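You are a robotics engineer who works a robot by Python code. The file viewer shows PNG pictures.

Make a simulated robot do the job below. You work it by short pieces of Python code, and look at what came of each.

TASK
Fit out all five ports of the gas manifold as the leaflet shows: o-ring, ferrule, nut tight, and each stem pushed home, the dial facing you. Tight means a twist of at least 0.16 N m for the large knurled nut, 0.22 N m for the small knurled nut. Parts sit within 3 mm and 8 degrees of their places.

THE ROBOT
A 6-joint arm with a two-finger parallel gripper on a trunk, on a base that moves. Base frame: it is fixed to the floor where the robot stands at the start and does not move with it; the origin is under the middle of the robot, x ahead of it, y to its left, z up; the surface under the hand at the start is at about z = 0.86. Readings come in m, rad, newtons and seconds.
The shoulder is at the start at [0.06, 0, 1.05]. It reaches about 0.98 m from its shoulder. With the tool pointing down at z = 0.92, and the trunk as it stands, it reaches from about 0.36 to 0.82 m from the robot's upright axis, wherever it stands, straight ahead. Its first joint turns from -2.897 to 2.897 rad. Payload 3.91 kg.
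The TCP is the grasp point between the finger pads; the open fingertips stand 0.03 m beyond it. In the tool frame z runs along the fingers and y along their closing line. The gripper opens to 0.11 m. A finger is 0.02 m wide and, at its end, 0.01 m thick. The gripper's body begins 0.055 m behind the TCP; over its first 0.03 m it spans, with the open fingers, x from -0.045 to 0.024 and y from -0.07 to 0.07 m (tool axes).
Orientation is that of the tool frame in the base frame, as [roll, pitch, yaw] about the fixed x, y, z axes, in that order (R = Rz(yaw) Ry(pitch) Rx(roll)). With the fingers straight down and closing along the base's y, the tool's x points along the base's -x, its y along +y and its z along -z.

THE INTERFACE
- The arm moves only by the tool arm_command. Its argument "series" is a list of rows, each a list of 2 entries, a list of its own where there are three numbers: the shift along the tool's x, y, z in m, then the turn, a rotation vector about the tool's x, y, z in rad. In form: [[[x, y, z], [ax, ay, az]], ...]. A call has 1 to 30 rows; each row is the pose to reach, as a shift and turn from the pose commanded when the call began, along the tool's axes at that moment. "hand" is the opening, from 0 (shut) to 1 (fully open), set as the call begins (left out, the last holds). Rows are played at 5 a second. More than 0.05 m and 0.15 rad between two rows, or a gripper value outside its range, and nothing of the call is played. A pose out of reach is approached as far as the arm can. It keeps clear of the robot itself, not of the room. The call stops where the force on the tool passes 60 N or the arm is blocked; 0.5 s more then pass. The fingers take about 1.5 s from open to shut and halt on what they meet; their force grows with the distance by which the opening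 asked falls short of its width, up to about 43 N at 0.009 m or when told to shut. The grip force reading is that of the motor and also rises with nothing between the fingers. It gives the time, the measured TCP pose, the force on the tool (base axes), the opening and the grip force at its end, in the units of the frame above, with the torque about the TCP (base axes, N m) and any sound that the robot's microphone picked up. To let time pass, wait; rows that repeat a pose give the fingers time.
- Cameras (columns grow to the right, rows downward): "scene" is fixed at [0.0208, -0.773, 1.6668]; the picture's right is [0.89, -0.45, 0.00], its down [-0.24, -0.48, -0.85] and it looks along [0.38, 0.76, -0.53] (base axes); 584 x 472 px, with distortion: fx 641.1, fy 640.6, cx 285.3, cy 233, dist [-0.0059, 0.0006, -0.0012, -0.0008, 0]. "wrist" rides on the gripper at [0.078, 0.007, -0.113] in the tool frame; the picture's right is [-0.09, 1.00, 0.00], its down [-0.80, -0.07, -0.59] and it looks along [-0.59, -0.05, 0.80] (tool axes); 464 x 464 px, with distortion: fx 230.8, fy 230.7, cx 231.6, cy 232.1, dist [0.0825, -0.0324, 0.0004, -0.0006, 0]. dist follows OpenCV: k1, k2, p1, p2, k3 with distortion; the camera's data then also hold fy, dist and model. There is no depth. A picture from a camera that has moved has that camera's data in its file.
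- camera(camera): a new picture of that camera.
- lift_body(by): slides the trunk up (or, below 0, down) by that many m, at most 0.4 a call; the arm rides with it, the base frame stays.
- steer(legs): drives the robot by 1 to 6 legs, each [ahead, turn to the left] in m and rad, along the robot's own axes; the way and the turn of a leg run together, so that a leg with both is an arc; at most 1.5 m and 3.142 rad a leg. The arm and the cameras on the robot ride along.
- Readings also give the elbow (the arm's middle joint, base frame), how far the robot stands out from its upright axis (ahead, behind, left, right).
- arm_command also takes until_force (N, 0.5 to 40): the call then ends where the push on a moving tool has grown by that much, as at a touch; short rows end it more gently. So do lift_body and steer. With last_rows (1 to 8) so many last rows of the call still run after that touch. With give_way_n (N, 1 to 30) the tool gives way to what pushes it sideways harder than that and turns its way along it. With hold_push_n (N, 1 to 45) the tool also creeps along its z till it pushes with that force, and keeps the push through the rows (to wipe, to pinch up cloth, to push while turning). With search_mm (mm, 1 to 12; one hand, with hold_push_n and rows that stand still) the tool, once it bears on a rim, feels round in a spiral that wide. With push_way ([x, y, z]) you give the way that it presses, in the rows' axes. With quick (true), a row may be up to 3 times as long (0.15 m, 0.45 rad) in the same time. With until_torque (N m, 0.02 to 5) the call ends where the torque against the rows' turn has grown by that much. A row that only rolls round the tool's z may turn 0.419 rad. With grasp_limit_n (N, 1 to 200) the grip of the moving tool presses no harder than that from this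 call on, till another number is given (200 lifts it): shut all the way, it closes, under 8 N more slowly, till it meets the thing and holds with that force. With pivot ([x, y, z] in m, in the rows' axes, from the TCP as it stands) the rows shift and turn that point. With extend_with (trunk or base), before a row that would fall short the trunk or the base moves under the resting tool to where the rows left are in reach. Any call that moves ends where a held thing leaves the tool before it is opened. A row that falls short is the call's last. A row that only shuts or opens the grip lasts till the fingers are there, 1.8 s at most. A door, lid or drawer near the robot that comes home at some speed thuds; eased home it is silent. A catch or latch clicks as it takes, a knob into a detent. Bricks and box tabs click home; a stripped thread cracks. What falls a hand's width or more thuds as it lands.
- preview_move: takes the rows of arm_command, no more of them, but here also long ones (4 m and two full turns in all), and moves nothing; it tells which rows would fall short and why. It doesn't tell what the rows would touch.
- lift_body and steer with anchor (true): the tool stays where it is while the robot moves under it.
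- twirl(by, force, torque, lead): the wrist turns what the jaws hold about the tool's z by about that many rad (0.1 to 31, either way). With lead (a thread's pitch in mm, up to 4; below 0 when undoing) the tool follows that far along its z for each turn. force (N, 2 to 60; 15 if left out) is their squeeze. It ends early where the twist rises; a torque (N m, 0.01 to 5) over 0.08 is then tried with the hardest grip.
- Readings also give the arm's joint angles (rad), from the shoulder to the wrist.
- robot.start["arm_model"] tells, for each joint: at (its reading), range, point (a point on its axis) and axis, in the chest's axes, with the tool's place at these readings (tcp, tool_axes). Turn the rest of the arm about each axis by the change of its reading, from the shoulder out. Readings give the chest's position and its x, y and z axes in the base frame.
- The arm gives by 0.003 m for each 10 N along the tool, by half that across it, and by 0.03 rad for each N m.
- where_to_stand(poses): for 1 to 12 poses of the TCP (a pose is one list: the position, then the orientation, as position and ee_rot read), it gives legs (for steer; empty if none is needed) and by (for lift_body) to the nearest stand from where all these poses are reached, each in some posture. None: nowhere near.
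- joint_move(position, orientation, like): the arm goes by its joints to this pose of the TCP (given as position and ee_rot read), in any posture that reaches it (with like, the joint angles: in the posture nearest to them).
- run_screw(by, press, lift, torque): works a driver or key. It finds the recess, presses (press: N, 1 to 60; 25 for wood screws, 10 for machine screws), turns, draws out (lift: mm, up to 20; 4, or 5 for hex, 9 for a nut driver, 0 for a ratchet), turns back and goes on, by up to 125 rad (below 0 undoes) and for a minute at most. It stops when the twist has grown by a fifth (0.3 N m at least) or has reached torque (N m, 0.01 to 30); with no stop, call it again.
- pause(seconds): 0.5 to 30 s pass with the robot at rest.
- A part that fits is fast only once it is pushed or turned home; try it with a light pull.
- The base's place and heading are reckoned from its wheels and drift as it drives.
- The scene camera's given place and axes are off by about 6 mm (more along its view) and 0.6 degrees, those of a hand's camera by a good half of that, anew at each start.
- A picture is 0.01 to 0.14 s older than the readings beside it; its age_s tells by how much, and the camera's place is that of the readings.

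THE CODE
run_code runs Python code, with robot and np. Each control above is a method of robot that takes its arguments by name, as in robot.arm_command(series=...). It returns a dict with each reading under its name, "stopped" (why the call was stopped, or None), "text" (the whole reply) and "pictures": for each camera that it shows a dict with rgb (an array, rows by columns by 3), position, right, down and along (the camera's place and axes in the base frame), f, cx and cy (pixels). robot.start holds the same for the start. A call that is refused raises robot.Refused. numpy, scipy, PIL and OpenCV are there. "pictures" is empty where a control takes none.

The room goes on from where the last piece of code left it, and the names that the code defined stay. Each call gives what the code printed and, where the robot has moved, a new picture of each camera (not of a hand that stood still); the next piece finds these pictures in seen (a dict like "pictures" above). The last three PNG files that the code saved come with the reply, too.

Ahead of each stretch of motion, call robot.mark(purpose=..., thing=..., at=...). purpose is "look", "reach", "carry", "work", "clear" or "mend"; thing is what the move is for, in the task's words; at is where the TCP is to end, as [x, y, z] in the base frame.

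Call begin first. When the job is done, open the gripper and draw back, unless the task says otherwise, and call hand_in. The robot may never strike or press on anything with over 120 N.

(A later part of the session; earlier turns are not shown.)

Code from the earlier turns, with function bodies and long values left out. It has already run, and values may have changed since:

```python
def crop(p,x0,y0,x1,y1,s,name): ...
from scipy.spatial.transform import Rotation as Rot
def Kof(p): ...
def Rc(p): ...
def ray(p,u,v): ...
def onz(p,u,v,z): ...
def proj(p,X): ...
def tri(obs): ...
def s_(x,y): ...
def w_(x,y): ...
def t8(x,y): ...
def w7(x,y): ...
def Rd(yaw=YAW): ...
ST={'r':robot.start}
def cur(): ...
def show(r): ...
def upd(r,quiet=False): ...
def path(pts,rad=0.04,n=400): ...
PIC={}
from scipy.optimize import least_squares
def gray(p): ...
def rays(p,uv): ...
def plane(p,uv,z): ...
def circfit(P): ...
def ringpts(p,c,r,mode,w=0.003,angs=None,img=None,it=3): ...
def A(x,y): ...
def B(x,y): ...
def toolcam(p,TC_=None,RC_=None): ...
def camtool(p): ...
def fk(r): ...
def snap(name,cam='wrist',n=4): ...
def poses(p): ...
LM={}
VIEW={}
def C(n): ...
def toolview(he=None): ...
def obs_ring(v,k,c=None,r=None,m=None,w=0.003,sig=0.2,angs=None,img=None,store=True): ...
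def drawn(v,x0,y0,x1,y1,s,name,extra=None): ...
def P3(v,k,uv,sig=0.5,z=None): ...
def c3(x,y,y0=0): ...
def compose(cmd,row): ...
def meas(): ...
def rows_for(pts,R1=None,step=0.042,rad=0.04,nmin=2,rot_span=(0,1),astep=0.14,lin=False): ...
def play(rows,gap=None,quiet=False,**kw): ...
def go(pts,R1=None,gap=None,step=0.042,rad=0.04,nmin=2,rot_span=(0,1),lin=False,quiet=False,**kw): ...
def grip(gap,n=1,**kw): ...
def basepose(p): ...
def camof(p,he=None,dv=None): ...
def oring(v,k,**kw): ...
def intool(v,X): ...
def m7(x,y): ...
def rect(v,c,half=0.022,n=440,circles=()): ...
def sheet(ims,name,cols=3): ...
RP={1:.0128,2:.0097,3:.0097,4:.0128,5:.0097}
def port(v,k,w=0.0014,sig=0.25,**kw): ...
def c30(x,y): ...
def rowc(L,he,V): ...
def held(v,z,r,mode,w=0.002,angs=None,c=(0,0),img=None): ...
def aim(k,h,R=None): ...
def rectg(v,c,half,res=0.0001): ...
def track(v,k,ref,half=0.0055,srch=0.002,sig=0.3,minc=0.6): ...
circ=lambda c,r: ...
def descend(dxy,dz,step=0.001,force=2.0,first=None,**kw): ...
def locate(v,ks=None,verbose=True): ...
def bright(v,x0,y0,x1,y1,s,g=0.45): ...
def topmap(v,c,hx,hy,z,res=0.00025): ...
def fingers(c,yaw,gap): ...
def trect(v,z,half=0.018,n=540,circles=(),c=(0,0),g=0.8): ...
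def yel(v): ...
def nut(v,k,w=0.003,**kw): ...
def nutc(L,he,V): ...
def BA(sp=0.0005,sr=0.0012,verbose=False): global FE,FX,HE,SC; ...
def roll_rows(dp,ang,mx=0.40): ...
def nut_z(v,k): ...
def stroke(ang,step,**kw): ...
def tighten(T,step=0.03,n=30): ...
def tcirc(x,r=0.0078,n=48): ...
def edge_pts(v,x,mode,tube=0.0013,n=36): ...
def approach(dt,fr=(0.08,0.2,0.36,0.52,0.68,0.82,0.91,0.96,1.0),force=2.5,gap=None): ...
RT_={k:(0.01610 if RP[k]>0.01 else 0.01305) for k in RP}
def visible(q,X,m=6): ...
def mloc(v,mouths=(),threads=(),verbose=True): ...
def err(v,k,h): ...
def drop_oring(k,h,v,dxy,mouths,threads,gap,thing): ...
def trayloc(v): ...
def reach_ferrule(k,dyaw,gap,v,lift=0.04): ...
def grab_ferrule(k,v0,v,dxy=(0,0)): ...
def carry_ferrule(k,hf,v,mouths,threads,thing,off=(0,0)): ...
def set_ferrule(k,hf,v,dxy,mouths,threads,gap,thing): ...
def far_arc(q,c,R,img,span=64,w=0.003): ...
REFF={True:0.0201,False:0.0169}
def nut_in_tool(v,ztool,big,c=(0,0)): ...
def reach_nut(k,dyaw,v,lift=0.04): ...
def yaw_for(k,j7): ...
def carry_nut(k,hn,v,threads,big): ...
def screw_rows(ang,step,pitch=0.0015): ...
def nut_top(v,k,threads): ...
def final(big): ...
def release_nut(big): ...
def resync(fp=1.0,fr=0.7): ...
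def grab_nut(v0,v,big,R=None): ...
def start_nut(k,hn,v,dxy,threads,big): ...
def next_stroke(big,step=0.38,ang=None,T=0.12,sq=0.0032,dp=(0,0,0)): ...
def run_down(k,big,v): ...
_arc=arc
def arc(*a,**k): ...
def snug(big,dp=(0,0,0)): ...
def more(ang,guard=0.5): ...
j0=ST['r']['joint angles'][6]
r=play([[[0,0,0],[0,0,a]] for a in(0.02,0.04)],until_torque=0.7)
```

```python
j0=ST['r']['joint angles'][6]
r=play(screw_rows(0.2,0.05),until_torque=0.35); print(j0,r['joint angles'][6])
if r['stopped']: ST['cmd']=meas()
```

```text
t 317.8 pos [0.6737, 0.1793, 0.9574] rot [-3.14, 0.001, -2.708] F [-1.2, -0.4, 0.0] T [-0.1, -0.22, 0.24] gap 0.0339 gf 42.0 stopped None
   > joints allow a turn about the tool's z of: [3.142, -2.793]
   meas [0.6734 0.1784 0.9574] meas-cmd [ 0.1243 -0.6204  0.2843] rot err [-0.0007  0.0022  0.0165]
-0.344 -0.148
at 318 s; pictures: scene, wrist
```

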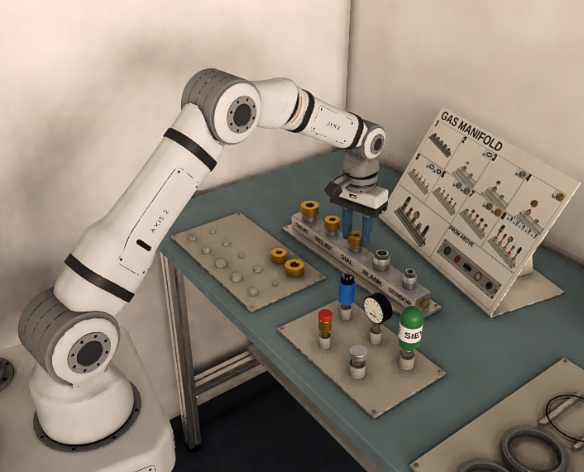

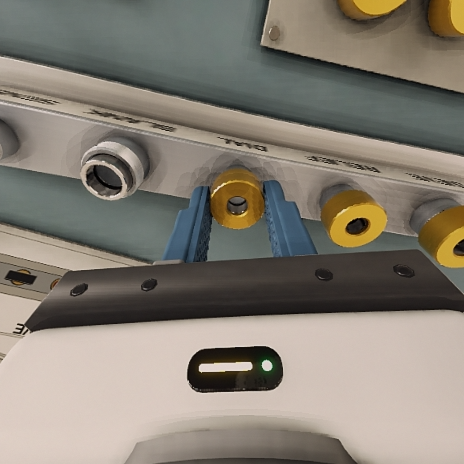

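```python
for i in range(6):
    r=upd(robot.pause(seconds=0.5),True); print(r['clock'],r['ft_torque'],r['wrist_force'],r['joint angles'][6],r['finger_gap'],r['gripper_force'])
snap('n1f'); sheet([trect('n1e',0.0157,half=0.026,n=640,g=1),trect('n1f',0.0157,half=0.026,n=640,g=1)],'w.png',2)
```

```text
318.3 [0.17, 0.09, 0.19] [-0.3, 0.3, -1.4] -0.138 0.0339 42.1
318.8 [-0.23, 0.12, 0.01] [-1.0, -0.2, 2.4] -0.136 0.0339 42.1
319.3 [0.2, -0.11, 0.03] [-0.4, -0.5, 0.4] -0.136 0.0339 41.6
319.9 [-0.03, 0.06, 0.18] [-0.4, 1.6, -0.1] -0.136 0.0339 41.8
320.4 [0.01, 0.23, 0.11] [-0.2, 0.2, 0.9] -0.136 0.0339 42.0
320.9 [-0.09, -0.04, 0.02] [-1.6, -0.7, 1.1] -0.136 0.0339 41.8
at 321 s; pictures: scene, wrist, w.png
```

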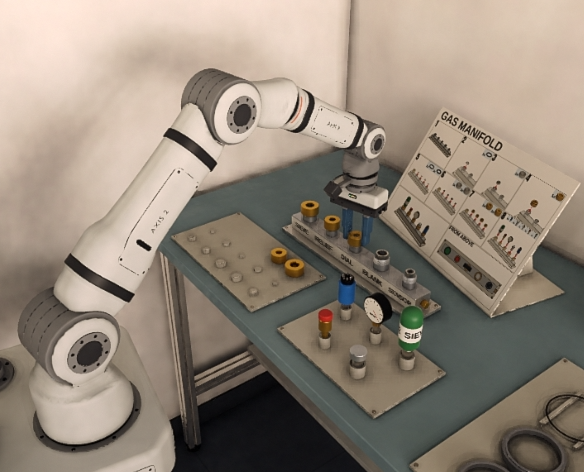

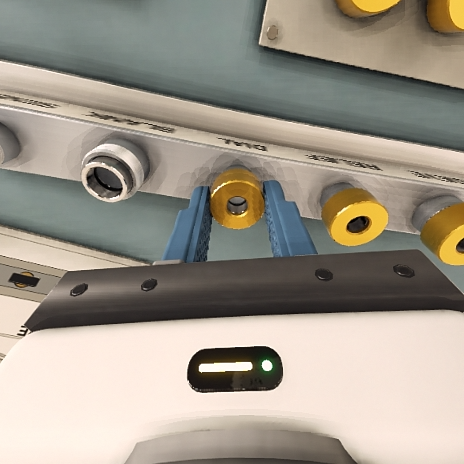

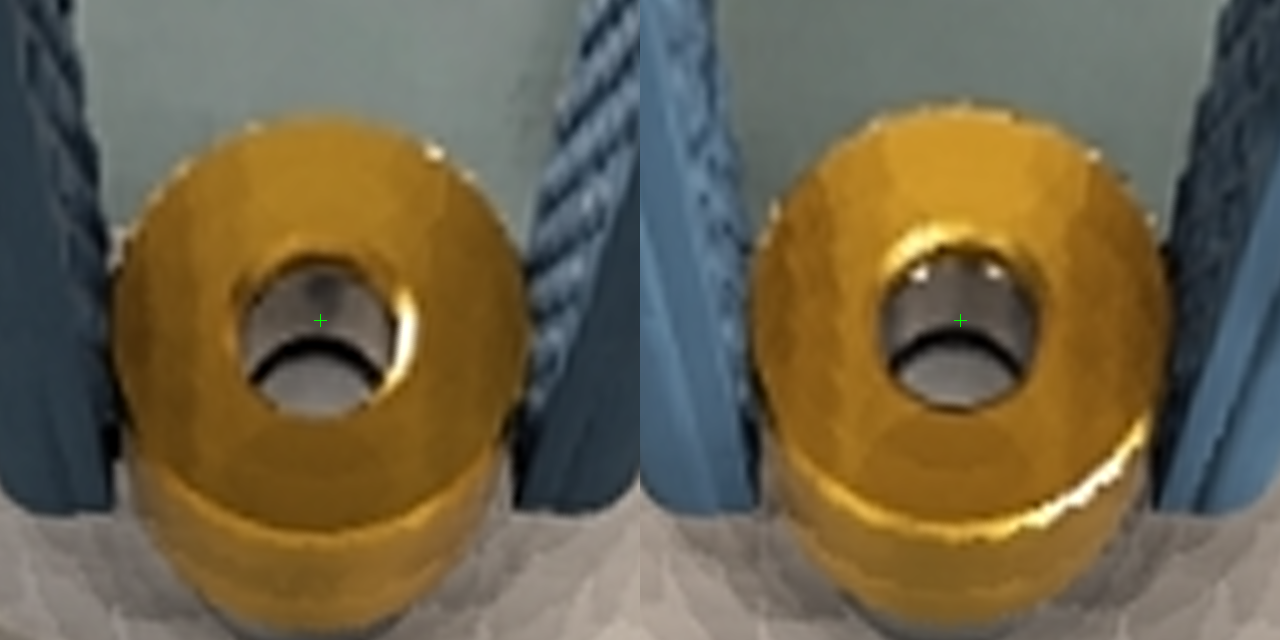

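```python
j0=ST['r']['joint angles'][6]
r=play(screw_rows(0.35,0.1)); print(j0,r['joint angles'][6])
```

```text
t 322.1 pos [0.6728, 0.1793, 0.956] rot [-3.141, -0.002, -3.051] F [1.9, -0.7, 0.1] T [-0.16, 0.09, 0.56] gap 0.0339 gf 41.2 stopped None
   > joints allow a turn about the tool's z of: [2.793, -3.142]
   meas [0.6731 0.1784 0.9566] meas-cmd [-0.2259 -0.6514 -0.3816] rot err [-0.0004  0.004   0.0235]
-0.136 0.195
at 322 s; pictures: scene, wrist
```

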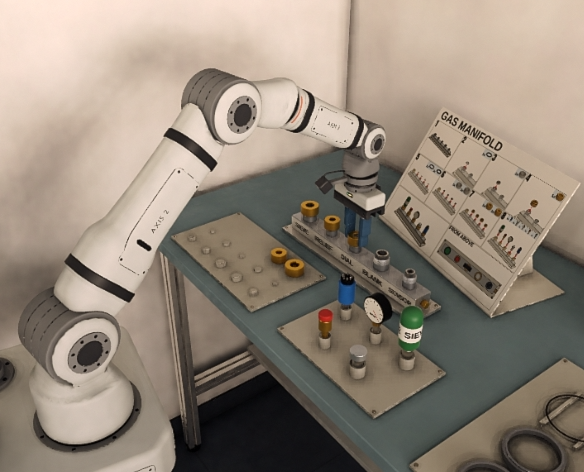

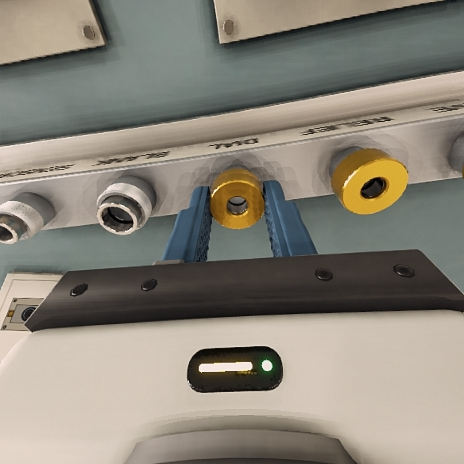

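```python
release_nut(False); resync(1.0,1.0)
snap('n1g'); print('top',nut_top('n1g',3,(4,5)),'nut2',nut_top('n1g',2,(4,5)))
n=reach_nut('n5',90,'o1')
```

```text
top 0.011346947735358204 nut2 0.011367374555056466
t 327.0 pos [0.5433, 0.2146, 0.9257] rot [-3.141, -0.001, -1.415] F [0.5, -0.1, 0.6] T [0.02, -0.01, 0.02] gap 0.051 gf 0.0 stopped None
   > joints allow a turn about the tool's z of: [4.189, -1.571]
   meas [0.5435 0.214  0.9258] meas-cmd [ 0.3837 -0.3763 -0.167 ] rot err [ 0.0005 -0.0007 -0.006 ]
nut in tool o1 [0.0001 0.0008 0.0403] sd 6e-05
[-0.417, 0.557, 0.0, 1.812, 0.002, 0.771, -1.312]
at 327 s; pictures: scene, wrist, w.png
```

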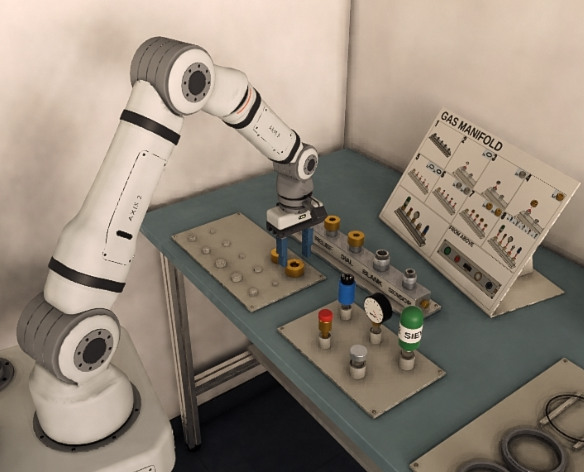

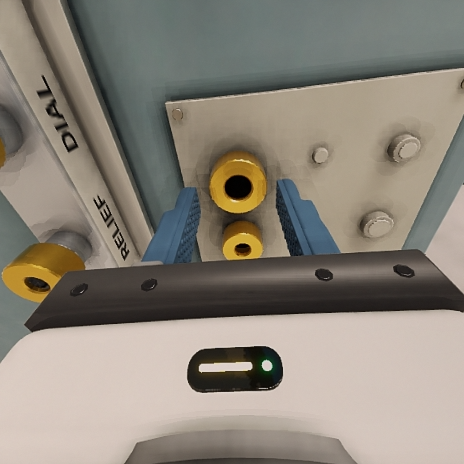

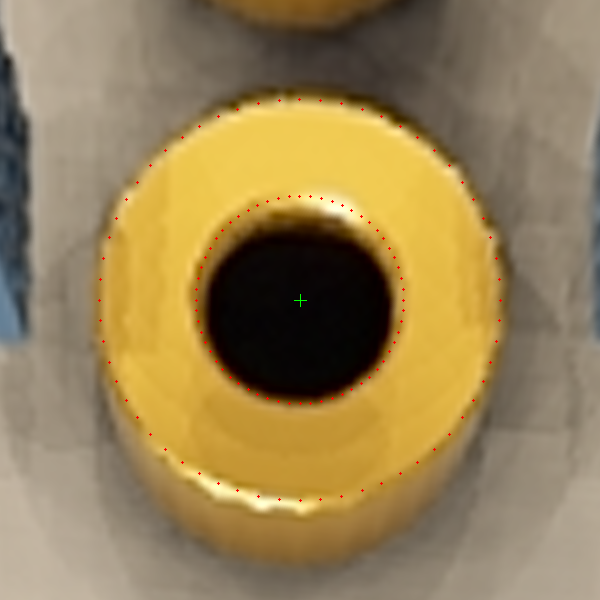

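```python
resync(0.5,0.5)
hn=grab_nut('o1','o2',True); print(hn)
if ST['r']['gripper_force']>10 and abs(hn[0])<0.0012:
    e=carry_nut(4,hn,'o3',(4,5),True)
```

```text
nut in tool o1 [0.0001 0.0008 0.0403] sd 6e-05
t 328.2 pos [0.5444, 0.2137, 0.9004] rot [-3.14, 0.001, -1.415] F [1.4, 0.7, -0.4] T [0.03, -0.01, -0.03] gap 0.051 gf 0.0 stopped None
   > joints allow a turn about the tool's z of: [4.189, -1.571]
   meas [0.5436 0.2134 0.9007] meas-cmd [ 0.9691 -0.8215 -0.4487] rot err [ 0.0014 -0.0007 -0.0031]
t 329.0 pos [0.5445, 0.2137, 0.9002] rot [-3.14, -0.001, -1.415] F [-0.4, -0.2, 0.5] T [0.0, -0.01, -0.03] gap 0.0417 gf 22.4 stopped None
   > mean force: [-0.42, 0.3, 0.19]
   > joints allow a turn about the tool's z of: [4.189, -1.571]
   meas [0.5436 0.2132 0.9001] meas-cmd [ 0.8943 -1.0053 -1.0498] rot err [-0.0006 -0.0003 -0.0028]
nut in tool o2 [-0.0003  0.      0.0152] sd 7e-05
[-0.0003  0.      0.0348]
t 332.4 pos [0.686, 0.1004, 0.9781] rot [-3.141, 0.003, -0.12] F [-0.3, 0.1, -1.0] T [-0.01, -0.01, -0.02] gap 0.0417 gf 22.7 stopped None
   > joints allow a turn about the tool's z of: [5.76, 0.0]
   meas [0.6861 0.0998 0.9785] meas-cmd [ 0.3986 -0.0636 -0.8614] rot err [0.0002 0.0033 0.0014]
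[-0.159, 0.717, 0.0, 1.349, 0.0, 1.079, -2.862]
o3 ['t4', 't5'] corr [ 0.0006  0.0004  0.0002  0.0002 -0.0001  0.0003] tcp [0.6869 0.1001 0.9792] res [-0.5  0.5  0.2 -0.5]
error mm [ 1.09  0.21 14.82] | tcp-cmd [ 1.21  0.22 -0.19]
at 332 s; pictures: scene, wrist, w2.png, w.png
```

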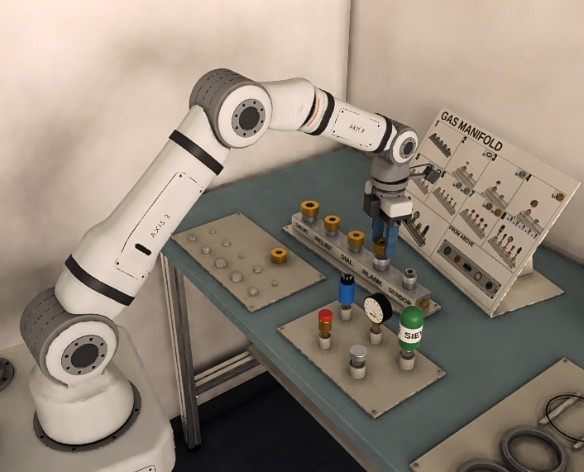

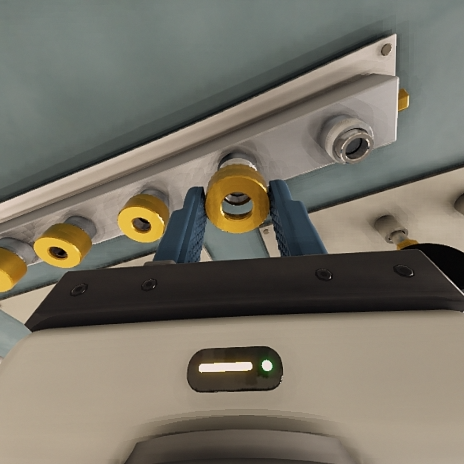

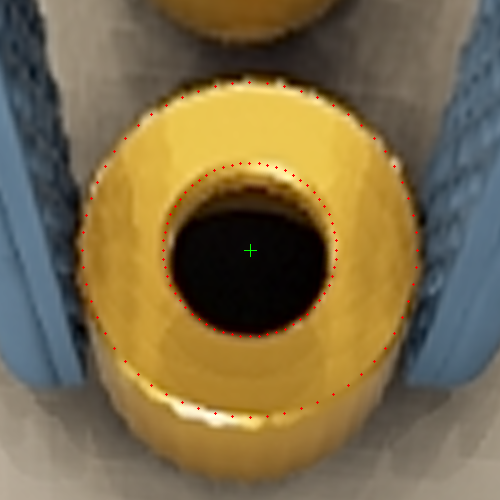

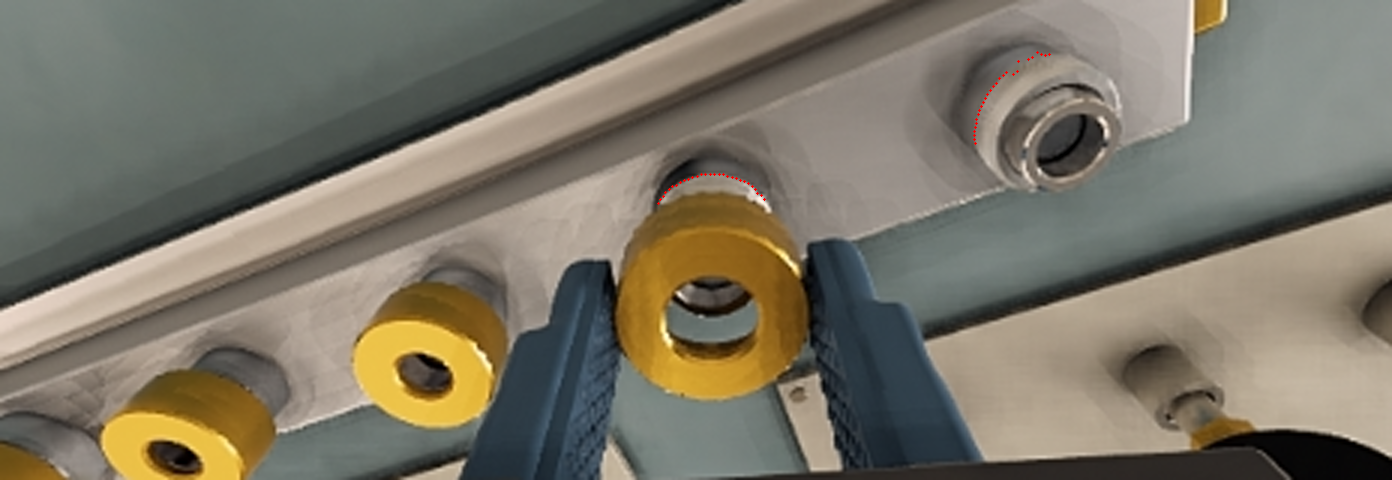

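```python
hn[0]+=0.0002
ok=start_nut(4,hn,'o4',[-0.0009,-0.0001],(4,5),True)
if ok and np.hypot(*ST['r']['wrist_force'][:2])<6:
    r=run_down(4,True,'o5'); print('top',nut_top('o5',4,(5,)))
```

```text
t 334.5 pos [0.685, 0.1001, 0.962] rot [-3.141, 0.005, -0.122] F [-2.2, -0.5, -0.4] T [0.01, 0.03, -0.04] gap 0.0417 gf 22.9 stopped stopped in row 8: the force on the tool changed by as much as was asked; the commanded pose now lies on the row's line, as far along as the tool got
   > joints allow a turn about the tool's z of: [5.76, 0.0]
   > stopped in row 8: the force on the tool changed by as much as was asked; the commanded pose now lies on the row's line, as far along as the tool got
   meas [0.6847 0.0997 0.9619] meas-cmd [0. 0. 0.] rot err [ 0.0011  0.0053 -0.0001]
Traceback (most recent call last):
  File "code99", line 4, in start_nut
    snap(v); mloc(v,(),threads); e=err(v,k,hn)
             ~~~~^^^^^^^^^^^^^^
  File "code56", line 23, in mloc
    r=least_squares(f,np.zeros(6),x_scale=0.001); VIEW[v]=r.x
  File "code56", line 21, in f
    U=proj(camof(PIC[v],None,d),[x[1] for x in o])
  File "code2", line 14, in proj
    X=np.atleast_2d(np.array(X,float)); c=(X-p['position'])@Rc(p)
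                                           ~^~~~~~~~~~~~~~
ValueError: operands could not be broadcast together with shapes (1,0) (3,)
at 334 s; pictures: scene, wrist
```

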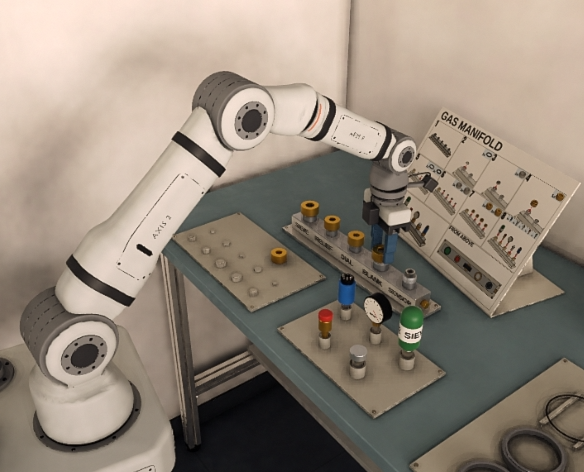

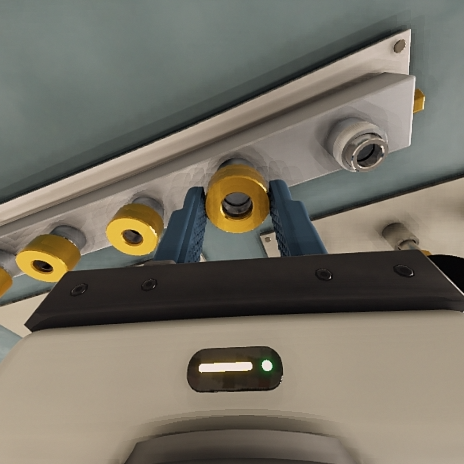

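```python
DONE={1,2,3}; ZN={True:0.0120,False:0.0116}
def mloc(v,mouths=(),threads=(),verbose=True,nuts=None):
    nuts=DONE if nuts is None else nuts; o=[]
    for rep in range(2):
        o=[]; q=C(v)
        for k in threads:
            P=LM['p%d'%k]-[0,0,0.012]
            if not visible(q,P,-5): continue
            a=arc(v,P,RT_[k],'down',56)
            if a is not None and a[2]<0.00045: o.append(('t%d'%k,P,proj(q,a[1])[0],0.25))
        for k in nuts:
            big=RP[k]>0.01; P=LM['p%d'%k]+[0,0,ZN[big]]; cc=circ(P,REFF[big]+0.003)
            U=proj(q,cc)
            if not visible(q,cc,2) or ((U[:,0]>165)&(U[:,0]<310)).any(): continue
            try: c,sd=far_arc(q,P,REFF[big],yel(v),span=60)
            except Exception: continue
            if sd<0.0004: o.append(('n%d'%k,P,proj(q,c)[0],0.45))
        if not o: VIEW[v]=np.zeros(6); print(v,'no landmarks'); return
        def f(d):
            U=proj(camof(PIC[v],None,d),[x[1] for x in o])
            return np.r_[((U-np.array([x[2] for x in o]))/np.array([x[3] for x in o])[:,None]).ravel(),d[:3]/0.0006,d[3:]/0.0012]
        r=least_squares(f,np.zeros(6),x_scale=0.001); VIEW[v]=r.x
    if verbose: print(v,[x[0] for x in o],'corr',r.x,'tcp',C(v)['tt'],'res',np.round(r.fun[:-6],1))
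def first_stroke(k,hn,v,big):
    P=LM['p%d'%k]; robot.mark(purpose='work',thing=('large' if big else 'small')+' knurled nut',at=[float(P[0]),float(P[1]),float(ST['cmd'][0][2]-0.004)])
    ang=2.86-ST['r']['joint angles'][6]; rows=screw_rows(ang,0.38); ec=np.array([hn[0]-0.0002,0,0])
    ST['axis']=ST['cmd'][0]+ST['cmd'][1]@ec
    for r_ in rows:
        d=ec-Rot.from_rotvec(r_[1]).apply(ec); r_[0]=[float(d[0]),float(d[1]),r_[0][2]+0.0003]
    j0=ST['r']['joint angles'][6]; r=play(rows,until_torque=0.14); print('j7',j0,'->',r['joint angles'][6])
    if r['stopped']: ST['cmd']=meas()
    snap(v+'s'); return not r['stopped']
mloc('o4',(),(5,)); e=err('o4',4,hn)
ST['cmd']=(ST['cmd'][0]+[0.0002,0,0],ST['cmd'][1]) if False else ST['cmd']
ok=first_stroke(4,hn,'o4',True)
if ok and np.hypot(*ST['r']['wrist_force'][:2])<6:
    r=run_down(4,True,'o5'); print('top',nut_top('o5',4,(5,)))
```

```text
o4 no landmarks
error mm [-0.82 -0.67 -2.7 ] | tcp-cmd [ 0.08 -0.54 -0.25]
t 338.3 pos [0.6846, 0.0997, 0.961] rot [-3.139, -0.001, 0.437] F [-1.2, -0.7, 0.5] T [-0.01, -0.03, 0.06] gap 0.0417 gf 23.0 stopped None
   > joints allow a turn about the tool's z of: [0.0, -5.76]
   meas [0.6845 0.0995 0.9607] meas-cmd [-0.2617 -0.4635  0.3711] rot err [ 0.0022  0.0009 -0.0022]
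j7 -2.862 -> 2.862
regrip gap 0.0413 18.1 [-1.2, 0.0, 0.5] [0.05, 0.0, 0.01]
t 347.7 pos [0.6847, 0.1005, 0.9588] rot [-3.139, 0.003, 0.442] F [-1.0, 0.2, -0.6] T [-0.03, -0.01, 0.01] gap 0.0413 gf 17.5 stopped None
   > joints allow a turn about the tool's z of: [0.0, -5.76]
   meas [0.6848 0.0999 0.9589] meas-cmd [ 0.2787  0.0891 -0.0645] rot err [ 0.0013  0.0029 -0.0002]
j7 -2.861 -> 2.861
regrip gap 0.0417 17.6 [2.1, -1.4, 1.3] [-0.15, 0.0, 0.02]
t 357.0 pos [0.686, 0.101, 0.9587] rot [-3.141, -0.001, 0.429] F [3.6, 1.8, 0.5] T [-0.09, -0.08, -0.01] gap 0.0417 gf 18.3 stopped None
   > joints allow a turn about the tool's z of: [0.0, -5.76]
   meas [0.6855 0.1002 0.9584] meas-cmd [0.9647 0.3752 0.8428] rot err [ 0.0013  0.0002 -0.0032]
j7 -2.868 -> 2.868
top 0.0129090362859132
at 357 s; pictures: scene, wrist
```

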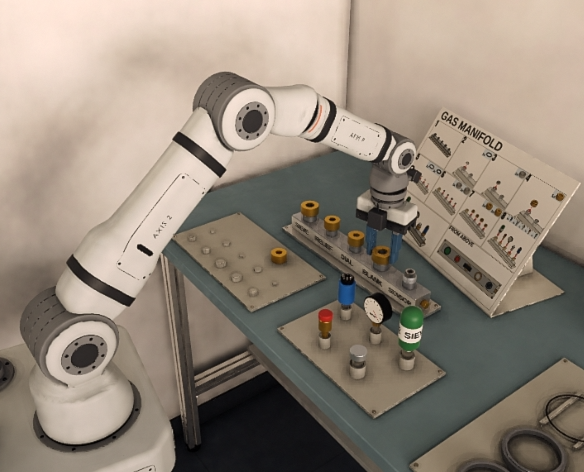

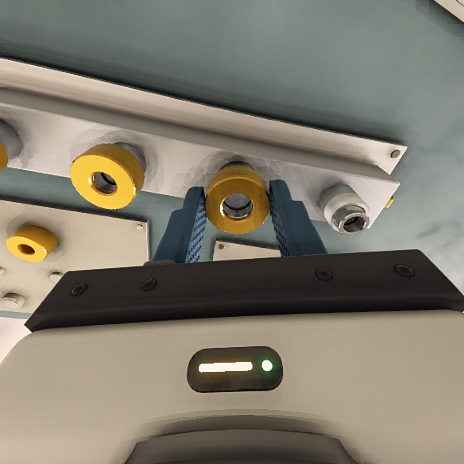

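```python
def snug(big,T,dp=(0,0,0)):
    W=0.041 if big else 0.035
    grip(W+0.009,quiet=True)
    play(roll_rows(dp,-2.86-ST['r']['joint angles'][6]),quiet=True)
    r=grip(W-0.0105,quiet=True); print('regrip gap',r['finger_gap'],r['gripper_force'],r['wrist_force'],r['ft_torque'])
    j0=r['joint angles'][6]
    r=play(screw_rows(2.86-j0,0.2),until_torque=T); print('j7',j0,'->',r['joint angles'][6])
    if r['stopped']:
        m,Rm=meas(); ST['cmd']=(m,Rot.from_rotvec([0,0,0.005]).as_matrix()@Rm)
    return r
def more(ang):
    j0=ST['r']['joint angles'][6]
    r=play(screw_rows(ang,0.1)); print('j7',j0,'->',r['joint angles'][6],'twist',r['ft_torque'][2]); return r
r=snug(True,0.11)
if r['stopped']: r=more(0.5)
```

```text
regrip gap 0.0415 43.1 [0.2, -0.2, -0.4] [-0.15, 0.08, -0.01]
t 364.5 pos [0.6848, 0.0998, 0.9557] rot [3.14, 0.0, -1.507] F [0.1, 0.1, 0.2] T [-0.01, -0.09, -0.02] gap 0.0413 gf 43.1 stopped stopped in row 10: the torque grew by the amount asked; the commanded pose is now the measured one
   > joints allow a turn about the tool's z of: [4.363, -1.396]
   > stopped in row 10: the torque grew by the amount asked; the commanded pose is now the measured one
   meas [0.6848 0.0992 0.9564] meas-cmd [0. 0. 0.] rot err [0. 0. 0.]
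j7 -2.866 -> -1.475
t 366.1 pos [0.6848, 0.1001, 0.9556] rot [3.14, -0.001, -1.994] F [-1.2, 0.6, 0.6] T [0.0, -0.01, 0.15] gap 0.0407 gf 42.9 stopped None
   > joints allow a turn about the tool's z of: [3.84, -1.92]
   meas [0.6844 0.1    0.956 ] meas-cmd [-0.3555  0.7522 -0.2466] rot err [-0.0003  0.0016  0.009 ]
j7 -1.475 -> -0.988 twist 0.15
at 366 s; pictures: scene, wrist
```

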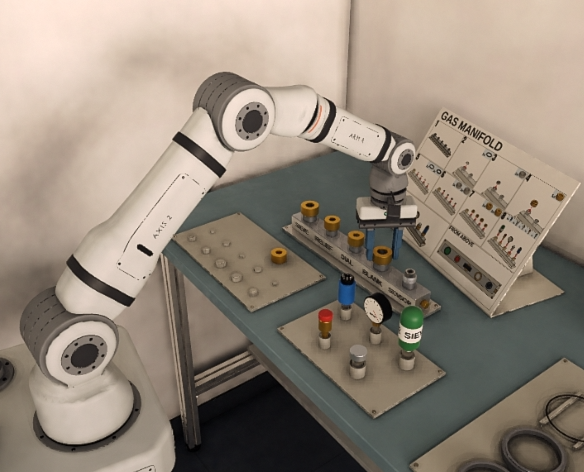

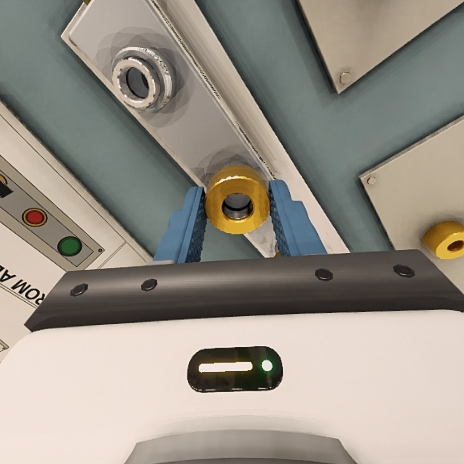

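```python
for i in range(3):
    r=more(0.3)
    if r['ft_torque'][2]>0.27: break
```

```text
t 367.4 pos [0.6848, 0.1, 0.9555] rot [-3.142, -0.003, -2.285] F [-1.1, -0.1, 1.1] T [0.02, 0.02, 0.6] gap 0.0415 gf 43.1 stopped None
   > joints allow a turn about the tool's z of: [3.665, -2.269]
   meas [0.6846 0.0993 0.9559] meas-cmd [-0.2095  0.0846 -0.2642] rot err [-0.0012  0.0019  0.0165]
j7 -0.988 -> -0.696 twist 0.6
at 367 s; pictures: scene, wrist
```

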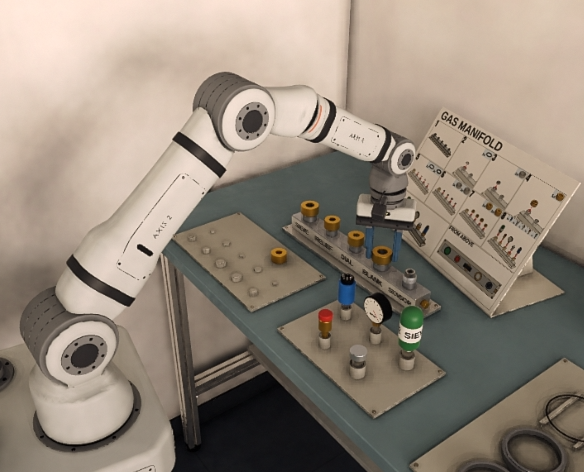

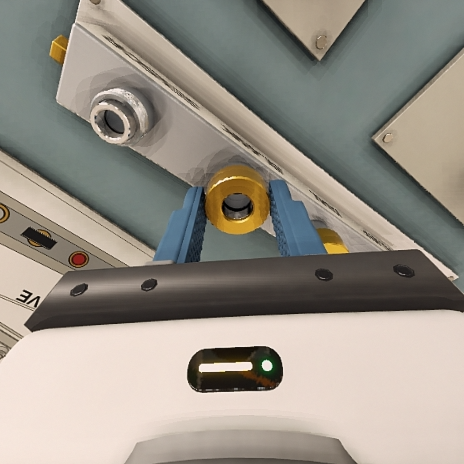

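```python
release_nut(True); resync(1.0,1.0); DONE.add(4)
snap('o6'); mloc('o6',(),(5,)); print(C('o6')['tt']-LM['p4'])
def over_nut(k,v):
    big=RP[k]>0.01; P=LM['p%d'%k]; c=ST['cmd'][0].copy()
    robot.mark(purpose='mend',thing=('large' if big else 'small')+' knurled nut',at=[float(P[0]),float(P[1]),0.957])
    go([c+[0,0,0.04],[P[0],P[1],0.997],[P[0],P[1],0.958]],gap=0.051 if big else 0.046,rad=0.022,step=0.035)
    snap(v); q=C(v); n=nut_in_tool(v,q['tt'][2]-P[2]-ZN[big],big); print(q['tt']-P); return n
n=over_nut(2,'q1')
```

```text
o6 ['t5'] corr [ 0.0007  0.0004  0.0002 -0.     -0.0001  0.0002] tcp [0.6855 0.0996 0.9568] res [-0.1  0.3]
[ 0.0001 -0.0003  0.0272]
t 370.2 pos [0.6601, 0.2587, 0.9576] rot [3.141, -0.003, -2.3] F [1.2, 0.0, -0.1] T [0.02, -0.02, -0.04] gap 0.0461 gf 0.1 stopped None
   > joints allow a turn about the tool's z of: [3.316, -2.443]
   meas [0.6602 0.258  0.9581] meas-cmd [-0.4054 -0.0776  0.096 ] rot err [-0.0005  0.0007 -0.    ]
nut in tool q1 [-0.0002 -0.      0.017 ] sd 4e-05
[-0.0005 -0.0001  0.0286]
at 370 s; pictures: scene, wrist
```

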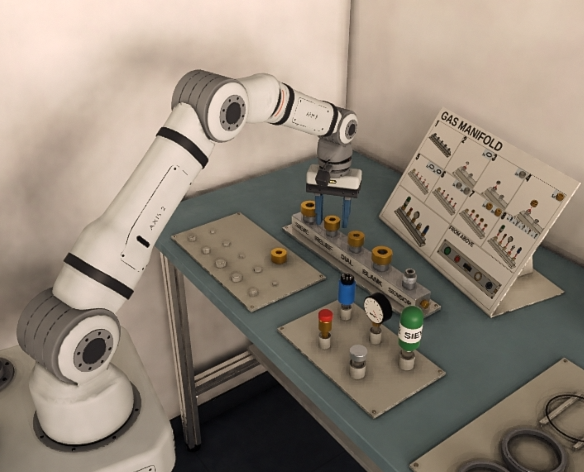

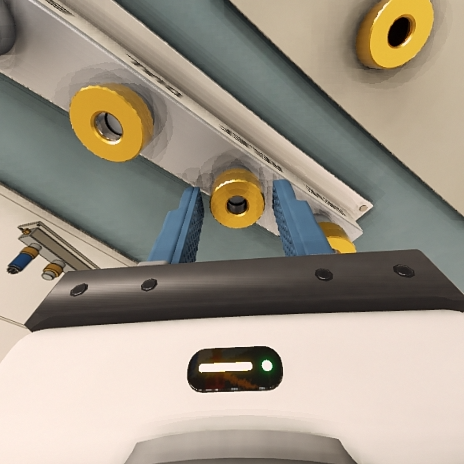

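```python
def to_stop(big,T,ang=1.0):
    r=grip((0.041 if big else 0.035)-0.0105); j0=r['joint angles'][6]
    r=play(screw_rows(ang,0.07),until_torque=T); print('j7',j0,'->',r['joint angles'][6])
    if r['stopped']:
        m,Rm=meas(); ST['cmd']=(m,Rot.from_rotvec([0,0,0.005]).as_matrix()@Rm)
    return r
r=to_stop(False,0.42)
```

```text
t 371.0 pos [0.6604, 0.2589, 0.9572] rot [-3.141, -0.005, -2.304] F [-0.6, -0.2, 0.4] T [-0.03, -0.05, -0.01] gap 0.0343 gf 42.6 stopped None
   > mean force: [-0.67, 0.12, 0.25]
   > joints allow a turn about the tool's z of: [3.316, -2.443]
   meas [0.6603 0.2581 0.9578] meas-cmd [-0.2554  0.0178 -0.1669] rot err [-0.0017  0.0009 -0.002 ]
t 372.5 pos [0.6608, 0.2593, 0.9578] rot [-3.141, -0.005, -2.502] F [-0.5, 0.3, 0.9] T [-0.22, 0.0, -0.16] gap 0.034 gf 41.8 stopped stopped in row 5: the torque grew by the amount asked; the commanded pose is now the measured one
   > joints allow a turn about the tool's z of: [3.142, -2.793]
   > stopped in row 5: the torque grew by the amount asked; the commanded pose is now the measured one
   meas [0.6607 0.2584 0.9581] meas-cmd [0. 0. 0.] rot err [0. 0. 0.]
j7 -0.433 -> -0.23
at 373 s; pictures: scene, wrist
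```

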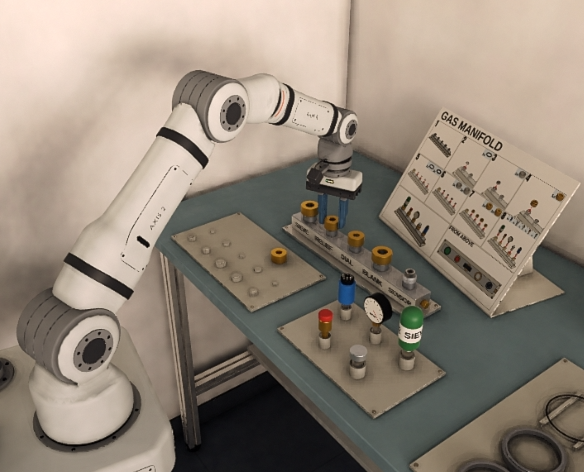

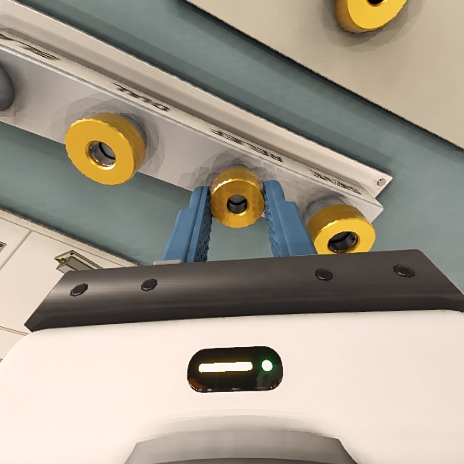

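```python
release_nut(False); resync(1.0,0.7)
n=over_nut(1,'q2')
if np.hypot(*n[:2])<0.0015: r=to_stop(True,0.38)
```

```text
t 375.1 pos [0.6484, 0.3371, 0.9574] rot [3.14, -0.007, -2.5] F [0.1, 0.4, -0.9] T [-0.02, 0.01, 0.04] gap 0.051 gf 0.1 stopped None
   > joints allow a turn about the tool's z of: [3.142, -2.793]
   meas [0.6483 0.337  0.9582] meas-cmd [ 0.0827 -0.1086  0.1515] rot err [-0.0004  0.0006 -0.0007]
nut in tool q2 [ 0.0002 -0.0001  0.0167] sd 4e-05
[-0.0002  0.0003  0.0287]
t 375.9 pos [0.6487, 0.3388, 0.9574] rot [3.14, -0.007, -2.5] F [1.6, -0.9, -0.1] T [-0.09, 0.0, -0.05] gap 0.0413 gf 43.8 stopped None
   > mean force: [0.18, -0.3, -0.2]
   > joints allow a turn about the tool's z of: [3.142, -2.793]
   meas [0.6485 0.3379 0.9577] meas-cmd [ 0.3478  0.7552 -0.2898] rot err [-0.0009  0.0016 -0.0007]
t 379.1 pos [0.6492, 0.3385, 0.9576] rot [-3.142, -0.006, -2.989] F [-0.9, -1.1, -0.7] T [0.21, 0.09, -0.11] gap 0.0403 gf 43.0 stopped stopped in row 9: the torque grew by the amount asked; the commanded pose is now the measured one
   > joints allow a turn about the tool's z of: [2.618, -3.316]
   > stopped in row 9: the torque grew by the amount asked; the commanded pose is now the measured one
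   meas [0.6492 0.3377 0.958 ] meas-cmd [0. 0. 0.] rot err [0. 0. 0.]
j7 -0.119 -> 0.367
at 379 s; pictures: scene, wrist
```

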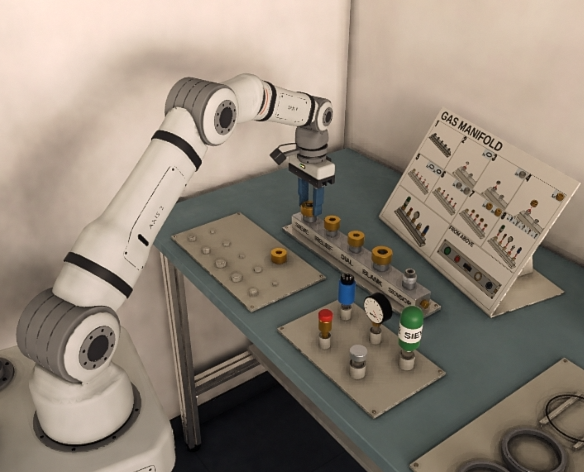

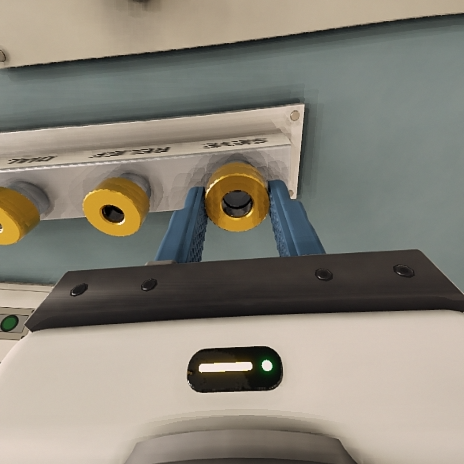

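```python
release_nut(True); resync(1.0,0.7)
n=reach_nut('n4',90,'r1')
```

```text
t 383.7 pos [0.5351, 0.2723, 0.9255] rot [3.141, -0.002, -1.409] F [-0.8, 0.3, -0.3] T [0.0, 0.0, 0.01] gap 0.045 gf 0.1 stopped None
   > joints allow a turn about the tool's z of: [4.189, -1.745]
   meas [0.5348 0.2713 0.9257] meas-cmd [ 0.498   0.5059 -0.2584] rot err [-0.0018  0.     -0.0021]
nut in tool r1 [0.0011 0.0003 0.0404] sd 5e-05
[-0.52, 0.592, 0.0, 1.747, -0.002, 0.803, -1.208]
at 384 s; pictures: scene, wrist, w.png
```

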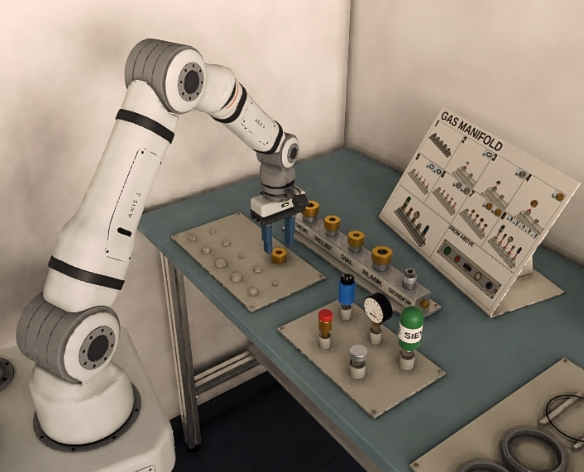

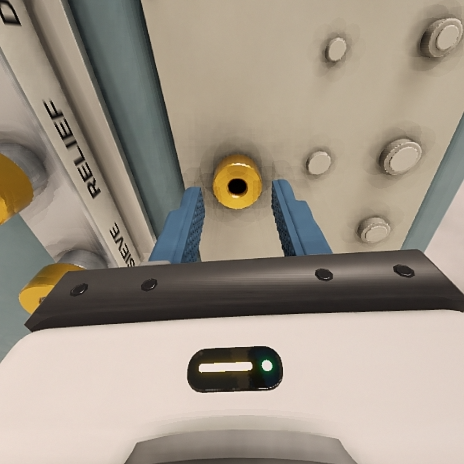

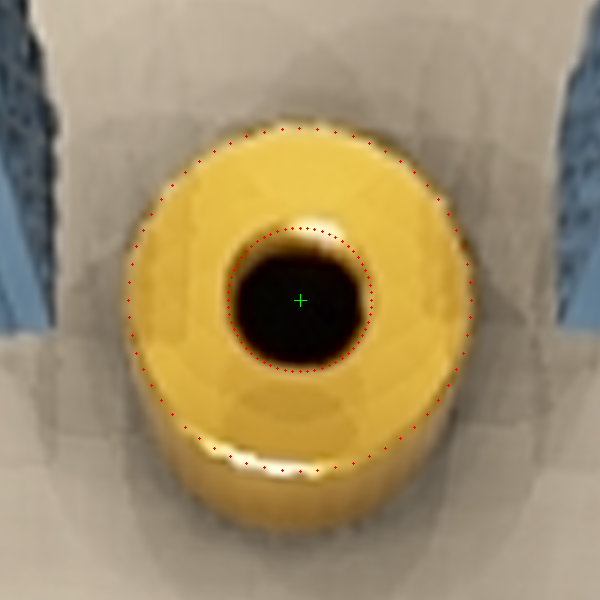

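```python
resync(0.5,0.5); hn=grab_nut('r1','r2',False); print(hn)
e=carry_nut(5,hn,'r3',(5,),False)
```

```text
nut in tool r1 [0.0011 0.0003 0.0404] sd 5e-05
t 384.8 pos [0.5341, 0.2703, 0.9013] rot [-3.14, -0.002, -1.409] F [-0.2, 0.9, 0.9] T [-0.02, 0.02, 0.03] gap 0.045 gf 0.0 stopped None
   > joints allow a turn about the tool's z of: [4.189, -1.745]
   meas [0.5341 0.2695 0.9016] meas-cmd [-0.5069 -0.5136  0.6812] rot err [-0.0004 -0.0016 -0.001 ]
t 385.6 pos [0.5344, 0.2704, 0.9011] rot [3.141, -0.002, -1.409] F [0.8, 0.0, -0.4] T [0.02, -0.01, -0.01] gap 0.0351 gf 21.2 stopped None
   > mean force: [-0.12, -0.21, -0.16]
   > joints allow a turn about the tool's z of: [4.189, -1.745]
   meas [0.5346 0.2698 0.9017] meas-cmd [ 0.0689 -0.2484  0.7447] rot err [-0.0001 -0.0013 -0.001 ]
nut in tool r2 [-0.0014 -0.      0.0164] sd 5e-05
[-0.0014  0.      0.036 ]
t 388.8 pos [0.6995, 0.0211, 0.9805] rot [-3.139, 0.001, -0.249] F [0.5, 0.2, -1.0] T [0.01, 0.02, -0.01] gap 0.035 gf 21.1 stopped None
   > joints allow a turn about the tool's z of: [5.76, 0.0]
   meas [0.6994 0.0201 0.9803] meas-cmd [ 0.2752 -0.4472 -0.2743] rot err [ 0.0023  0.     -0.0023]
[-0.031, 0.728, 0.0, 1.326, 0.002, 1.087, -2.861]
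r3 ['t5'] corr [ 0.0005  0.0007 -0.0001  0.0002 -0.0001 -0.    ] tcp [0.7    0.0205 0.9799] res [-0.4 -0.1]
error mm [ 0.83  0.06 14.35] | tcp-cmd [ 0.82 -0.02 -0.65]
at 389 s; pictures: scene, wrist, w2.png, w.png
```

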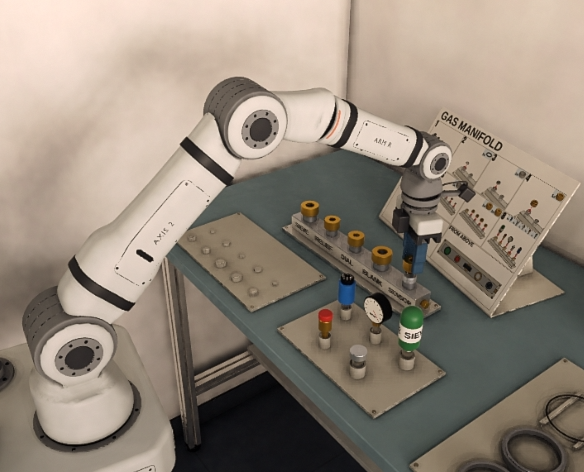

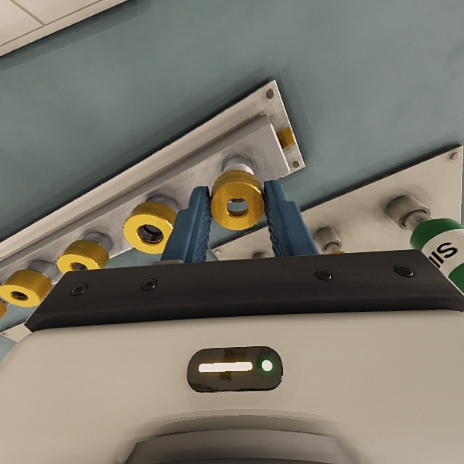

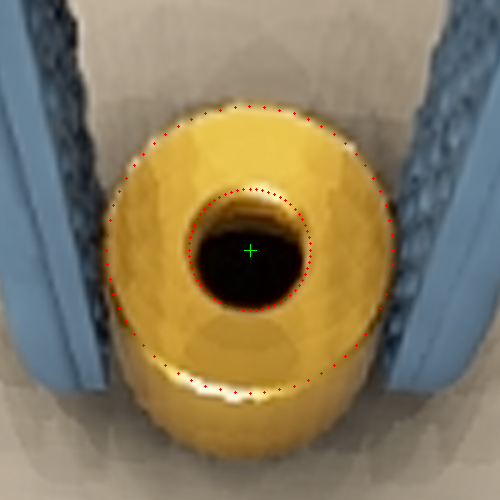

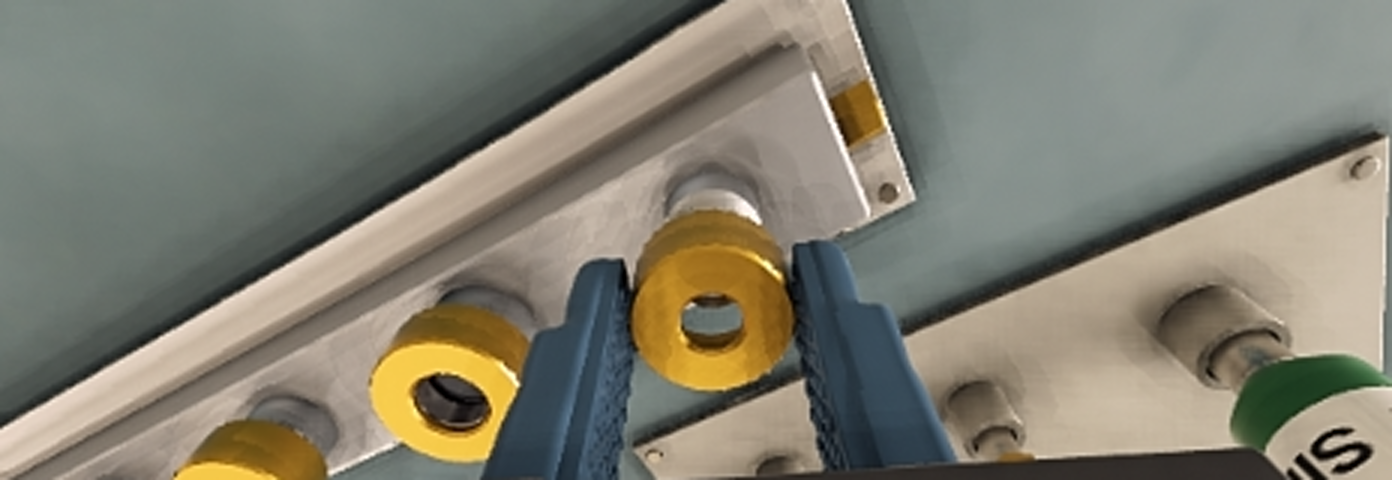

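```python
ok=start_nut(5,hn,'r4',(-0.00065,0.0),(5,),False); print(ok)
```

```text
t 391.4 pos [0.6982, 0.0222, 0.9619] rot [-3.139, 0.003, -0.249] F [-0.4, -1.4, 0.8] T [0.07, 0.04, 0.03] gap 0.035 gf 21.0 stopped stopped in row 10: the force on the tool changed by as much as was asked; the commanded pose now lies on the row's line, as far along as the tool got
   > joints allow a turn about the tool's z of: [5.76, 0.0]
   > stopped in row 10: the force on the tool changed by as much as was asked; the commanded pose now lies on the row's line, as far along as the tool got
   meas [0.6979 0.0206 0.962 ] meas-cmd [0. 0. 0.] rot err [ 0.003   0.0014 -0.002 ]
r4 no landmarks
error mm [-1.12 -0.16 -3.81] | tcp-cmd [-0.43 -0.25 -0.26]
t 395.6 pos [0.6988, 0.0208, 0.9594] rot [-3.142, 0.002, 0.311] F [-3.6, 0.6, -1.5] T [-0.04, 0.0, -0.05] gap 0.035 gf 21.2 stopped None
   > joints allow a turn about the tool's z of: [0.0, -5.76]
   meas [0.6983 0.0203 0.9597] meas-cmd [-0.1298 -1.065  -0.5927] rot err [-0.0005  0.0016 -0.0029]
j7 -2.862 -> 2.864
True
at 396 s; pictures: scene, wrist
```

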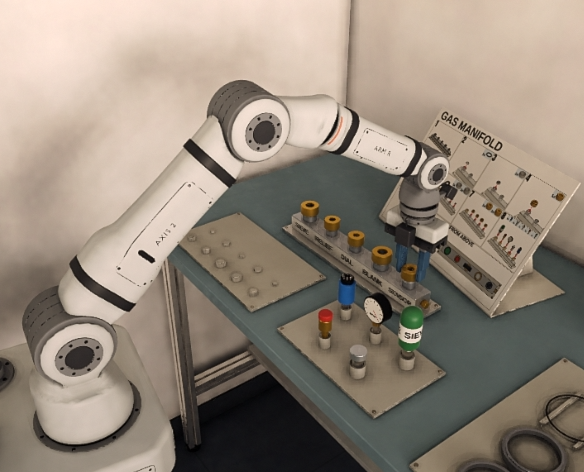

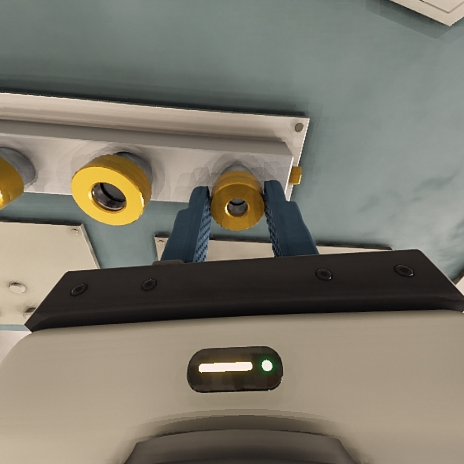

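```python
r=run_down(5,False,'r5')
print(nut_top('r5',5,()))
```

```text
regrip gap 0.0351 13.4 [-0.6, 0.4, -0.3] [-0.05, -0.05, -0.01]
t 404.2 pos [0.6976, 0.0225, 0.9587] rot [-3.139, -0.001, 0.306] F [-1.5, 0.0, 0.6] T [-0.02, -0.01, 0.03] gap 0.0349 gf 13.0 stopped None
   > joints allow a turn about the tool's z of: [0.0, -5.76]
   meas [0.6973 0.0213 0.9592] meas-cmd [0.2963 0.4341 0.1982] rot err [ 0.0023 -0.0008 -0.0009]
j7 -2.871 -> 2.868
regrip gap 0.0351 11.9 [2.3, -1.9, -0.4] [0.02, 0.0, -0.02]
t 412.7 pos [0.6957, 0.0221, 0.9584] rot [3.14, 0.0, 0.307] F [1.0, 2.7, 1.2] T [0.02, -0.01, 0.03] gap 0.0343 gf 9.9 stopped None
   > joints allow a turn about the tool's z of: [0.0, -5.76]
   meas [0.6966 0.0212 0.9587] meas-cmd [-0.3988  0.3255  1.1079] rot err [ 0.     -0.0014 -0.0064]
j7 -2.862 -> 2.868
0.012651307752216004
at 413 s; pictures: scene, wrist
```

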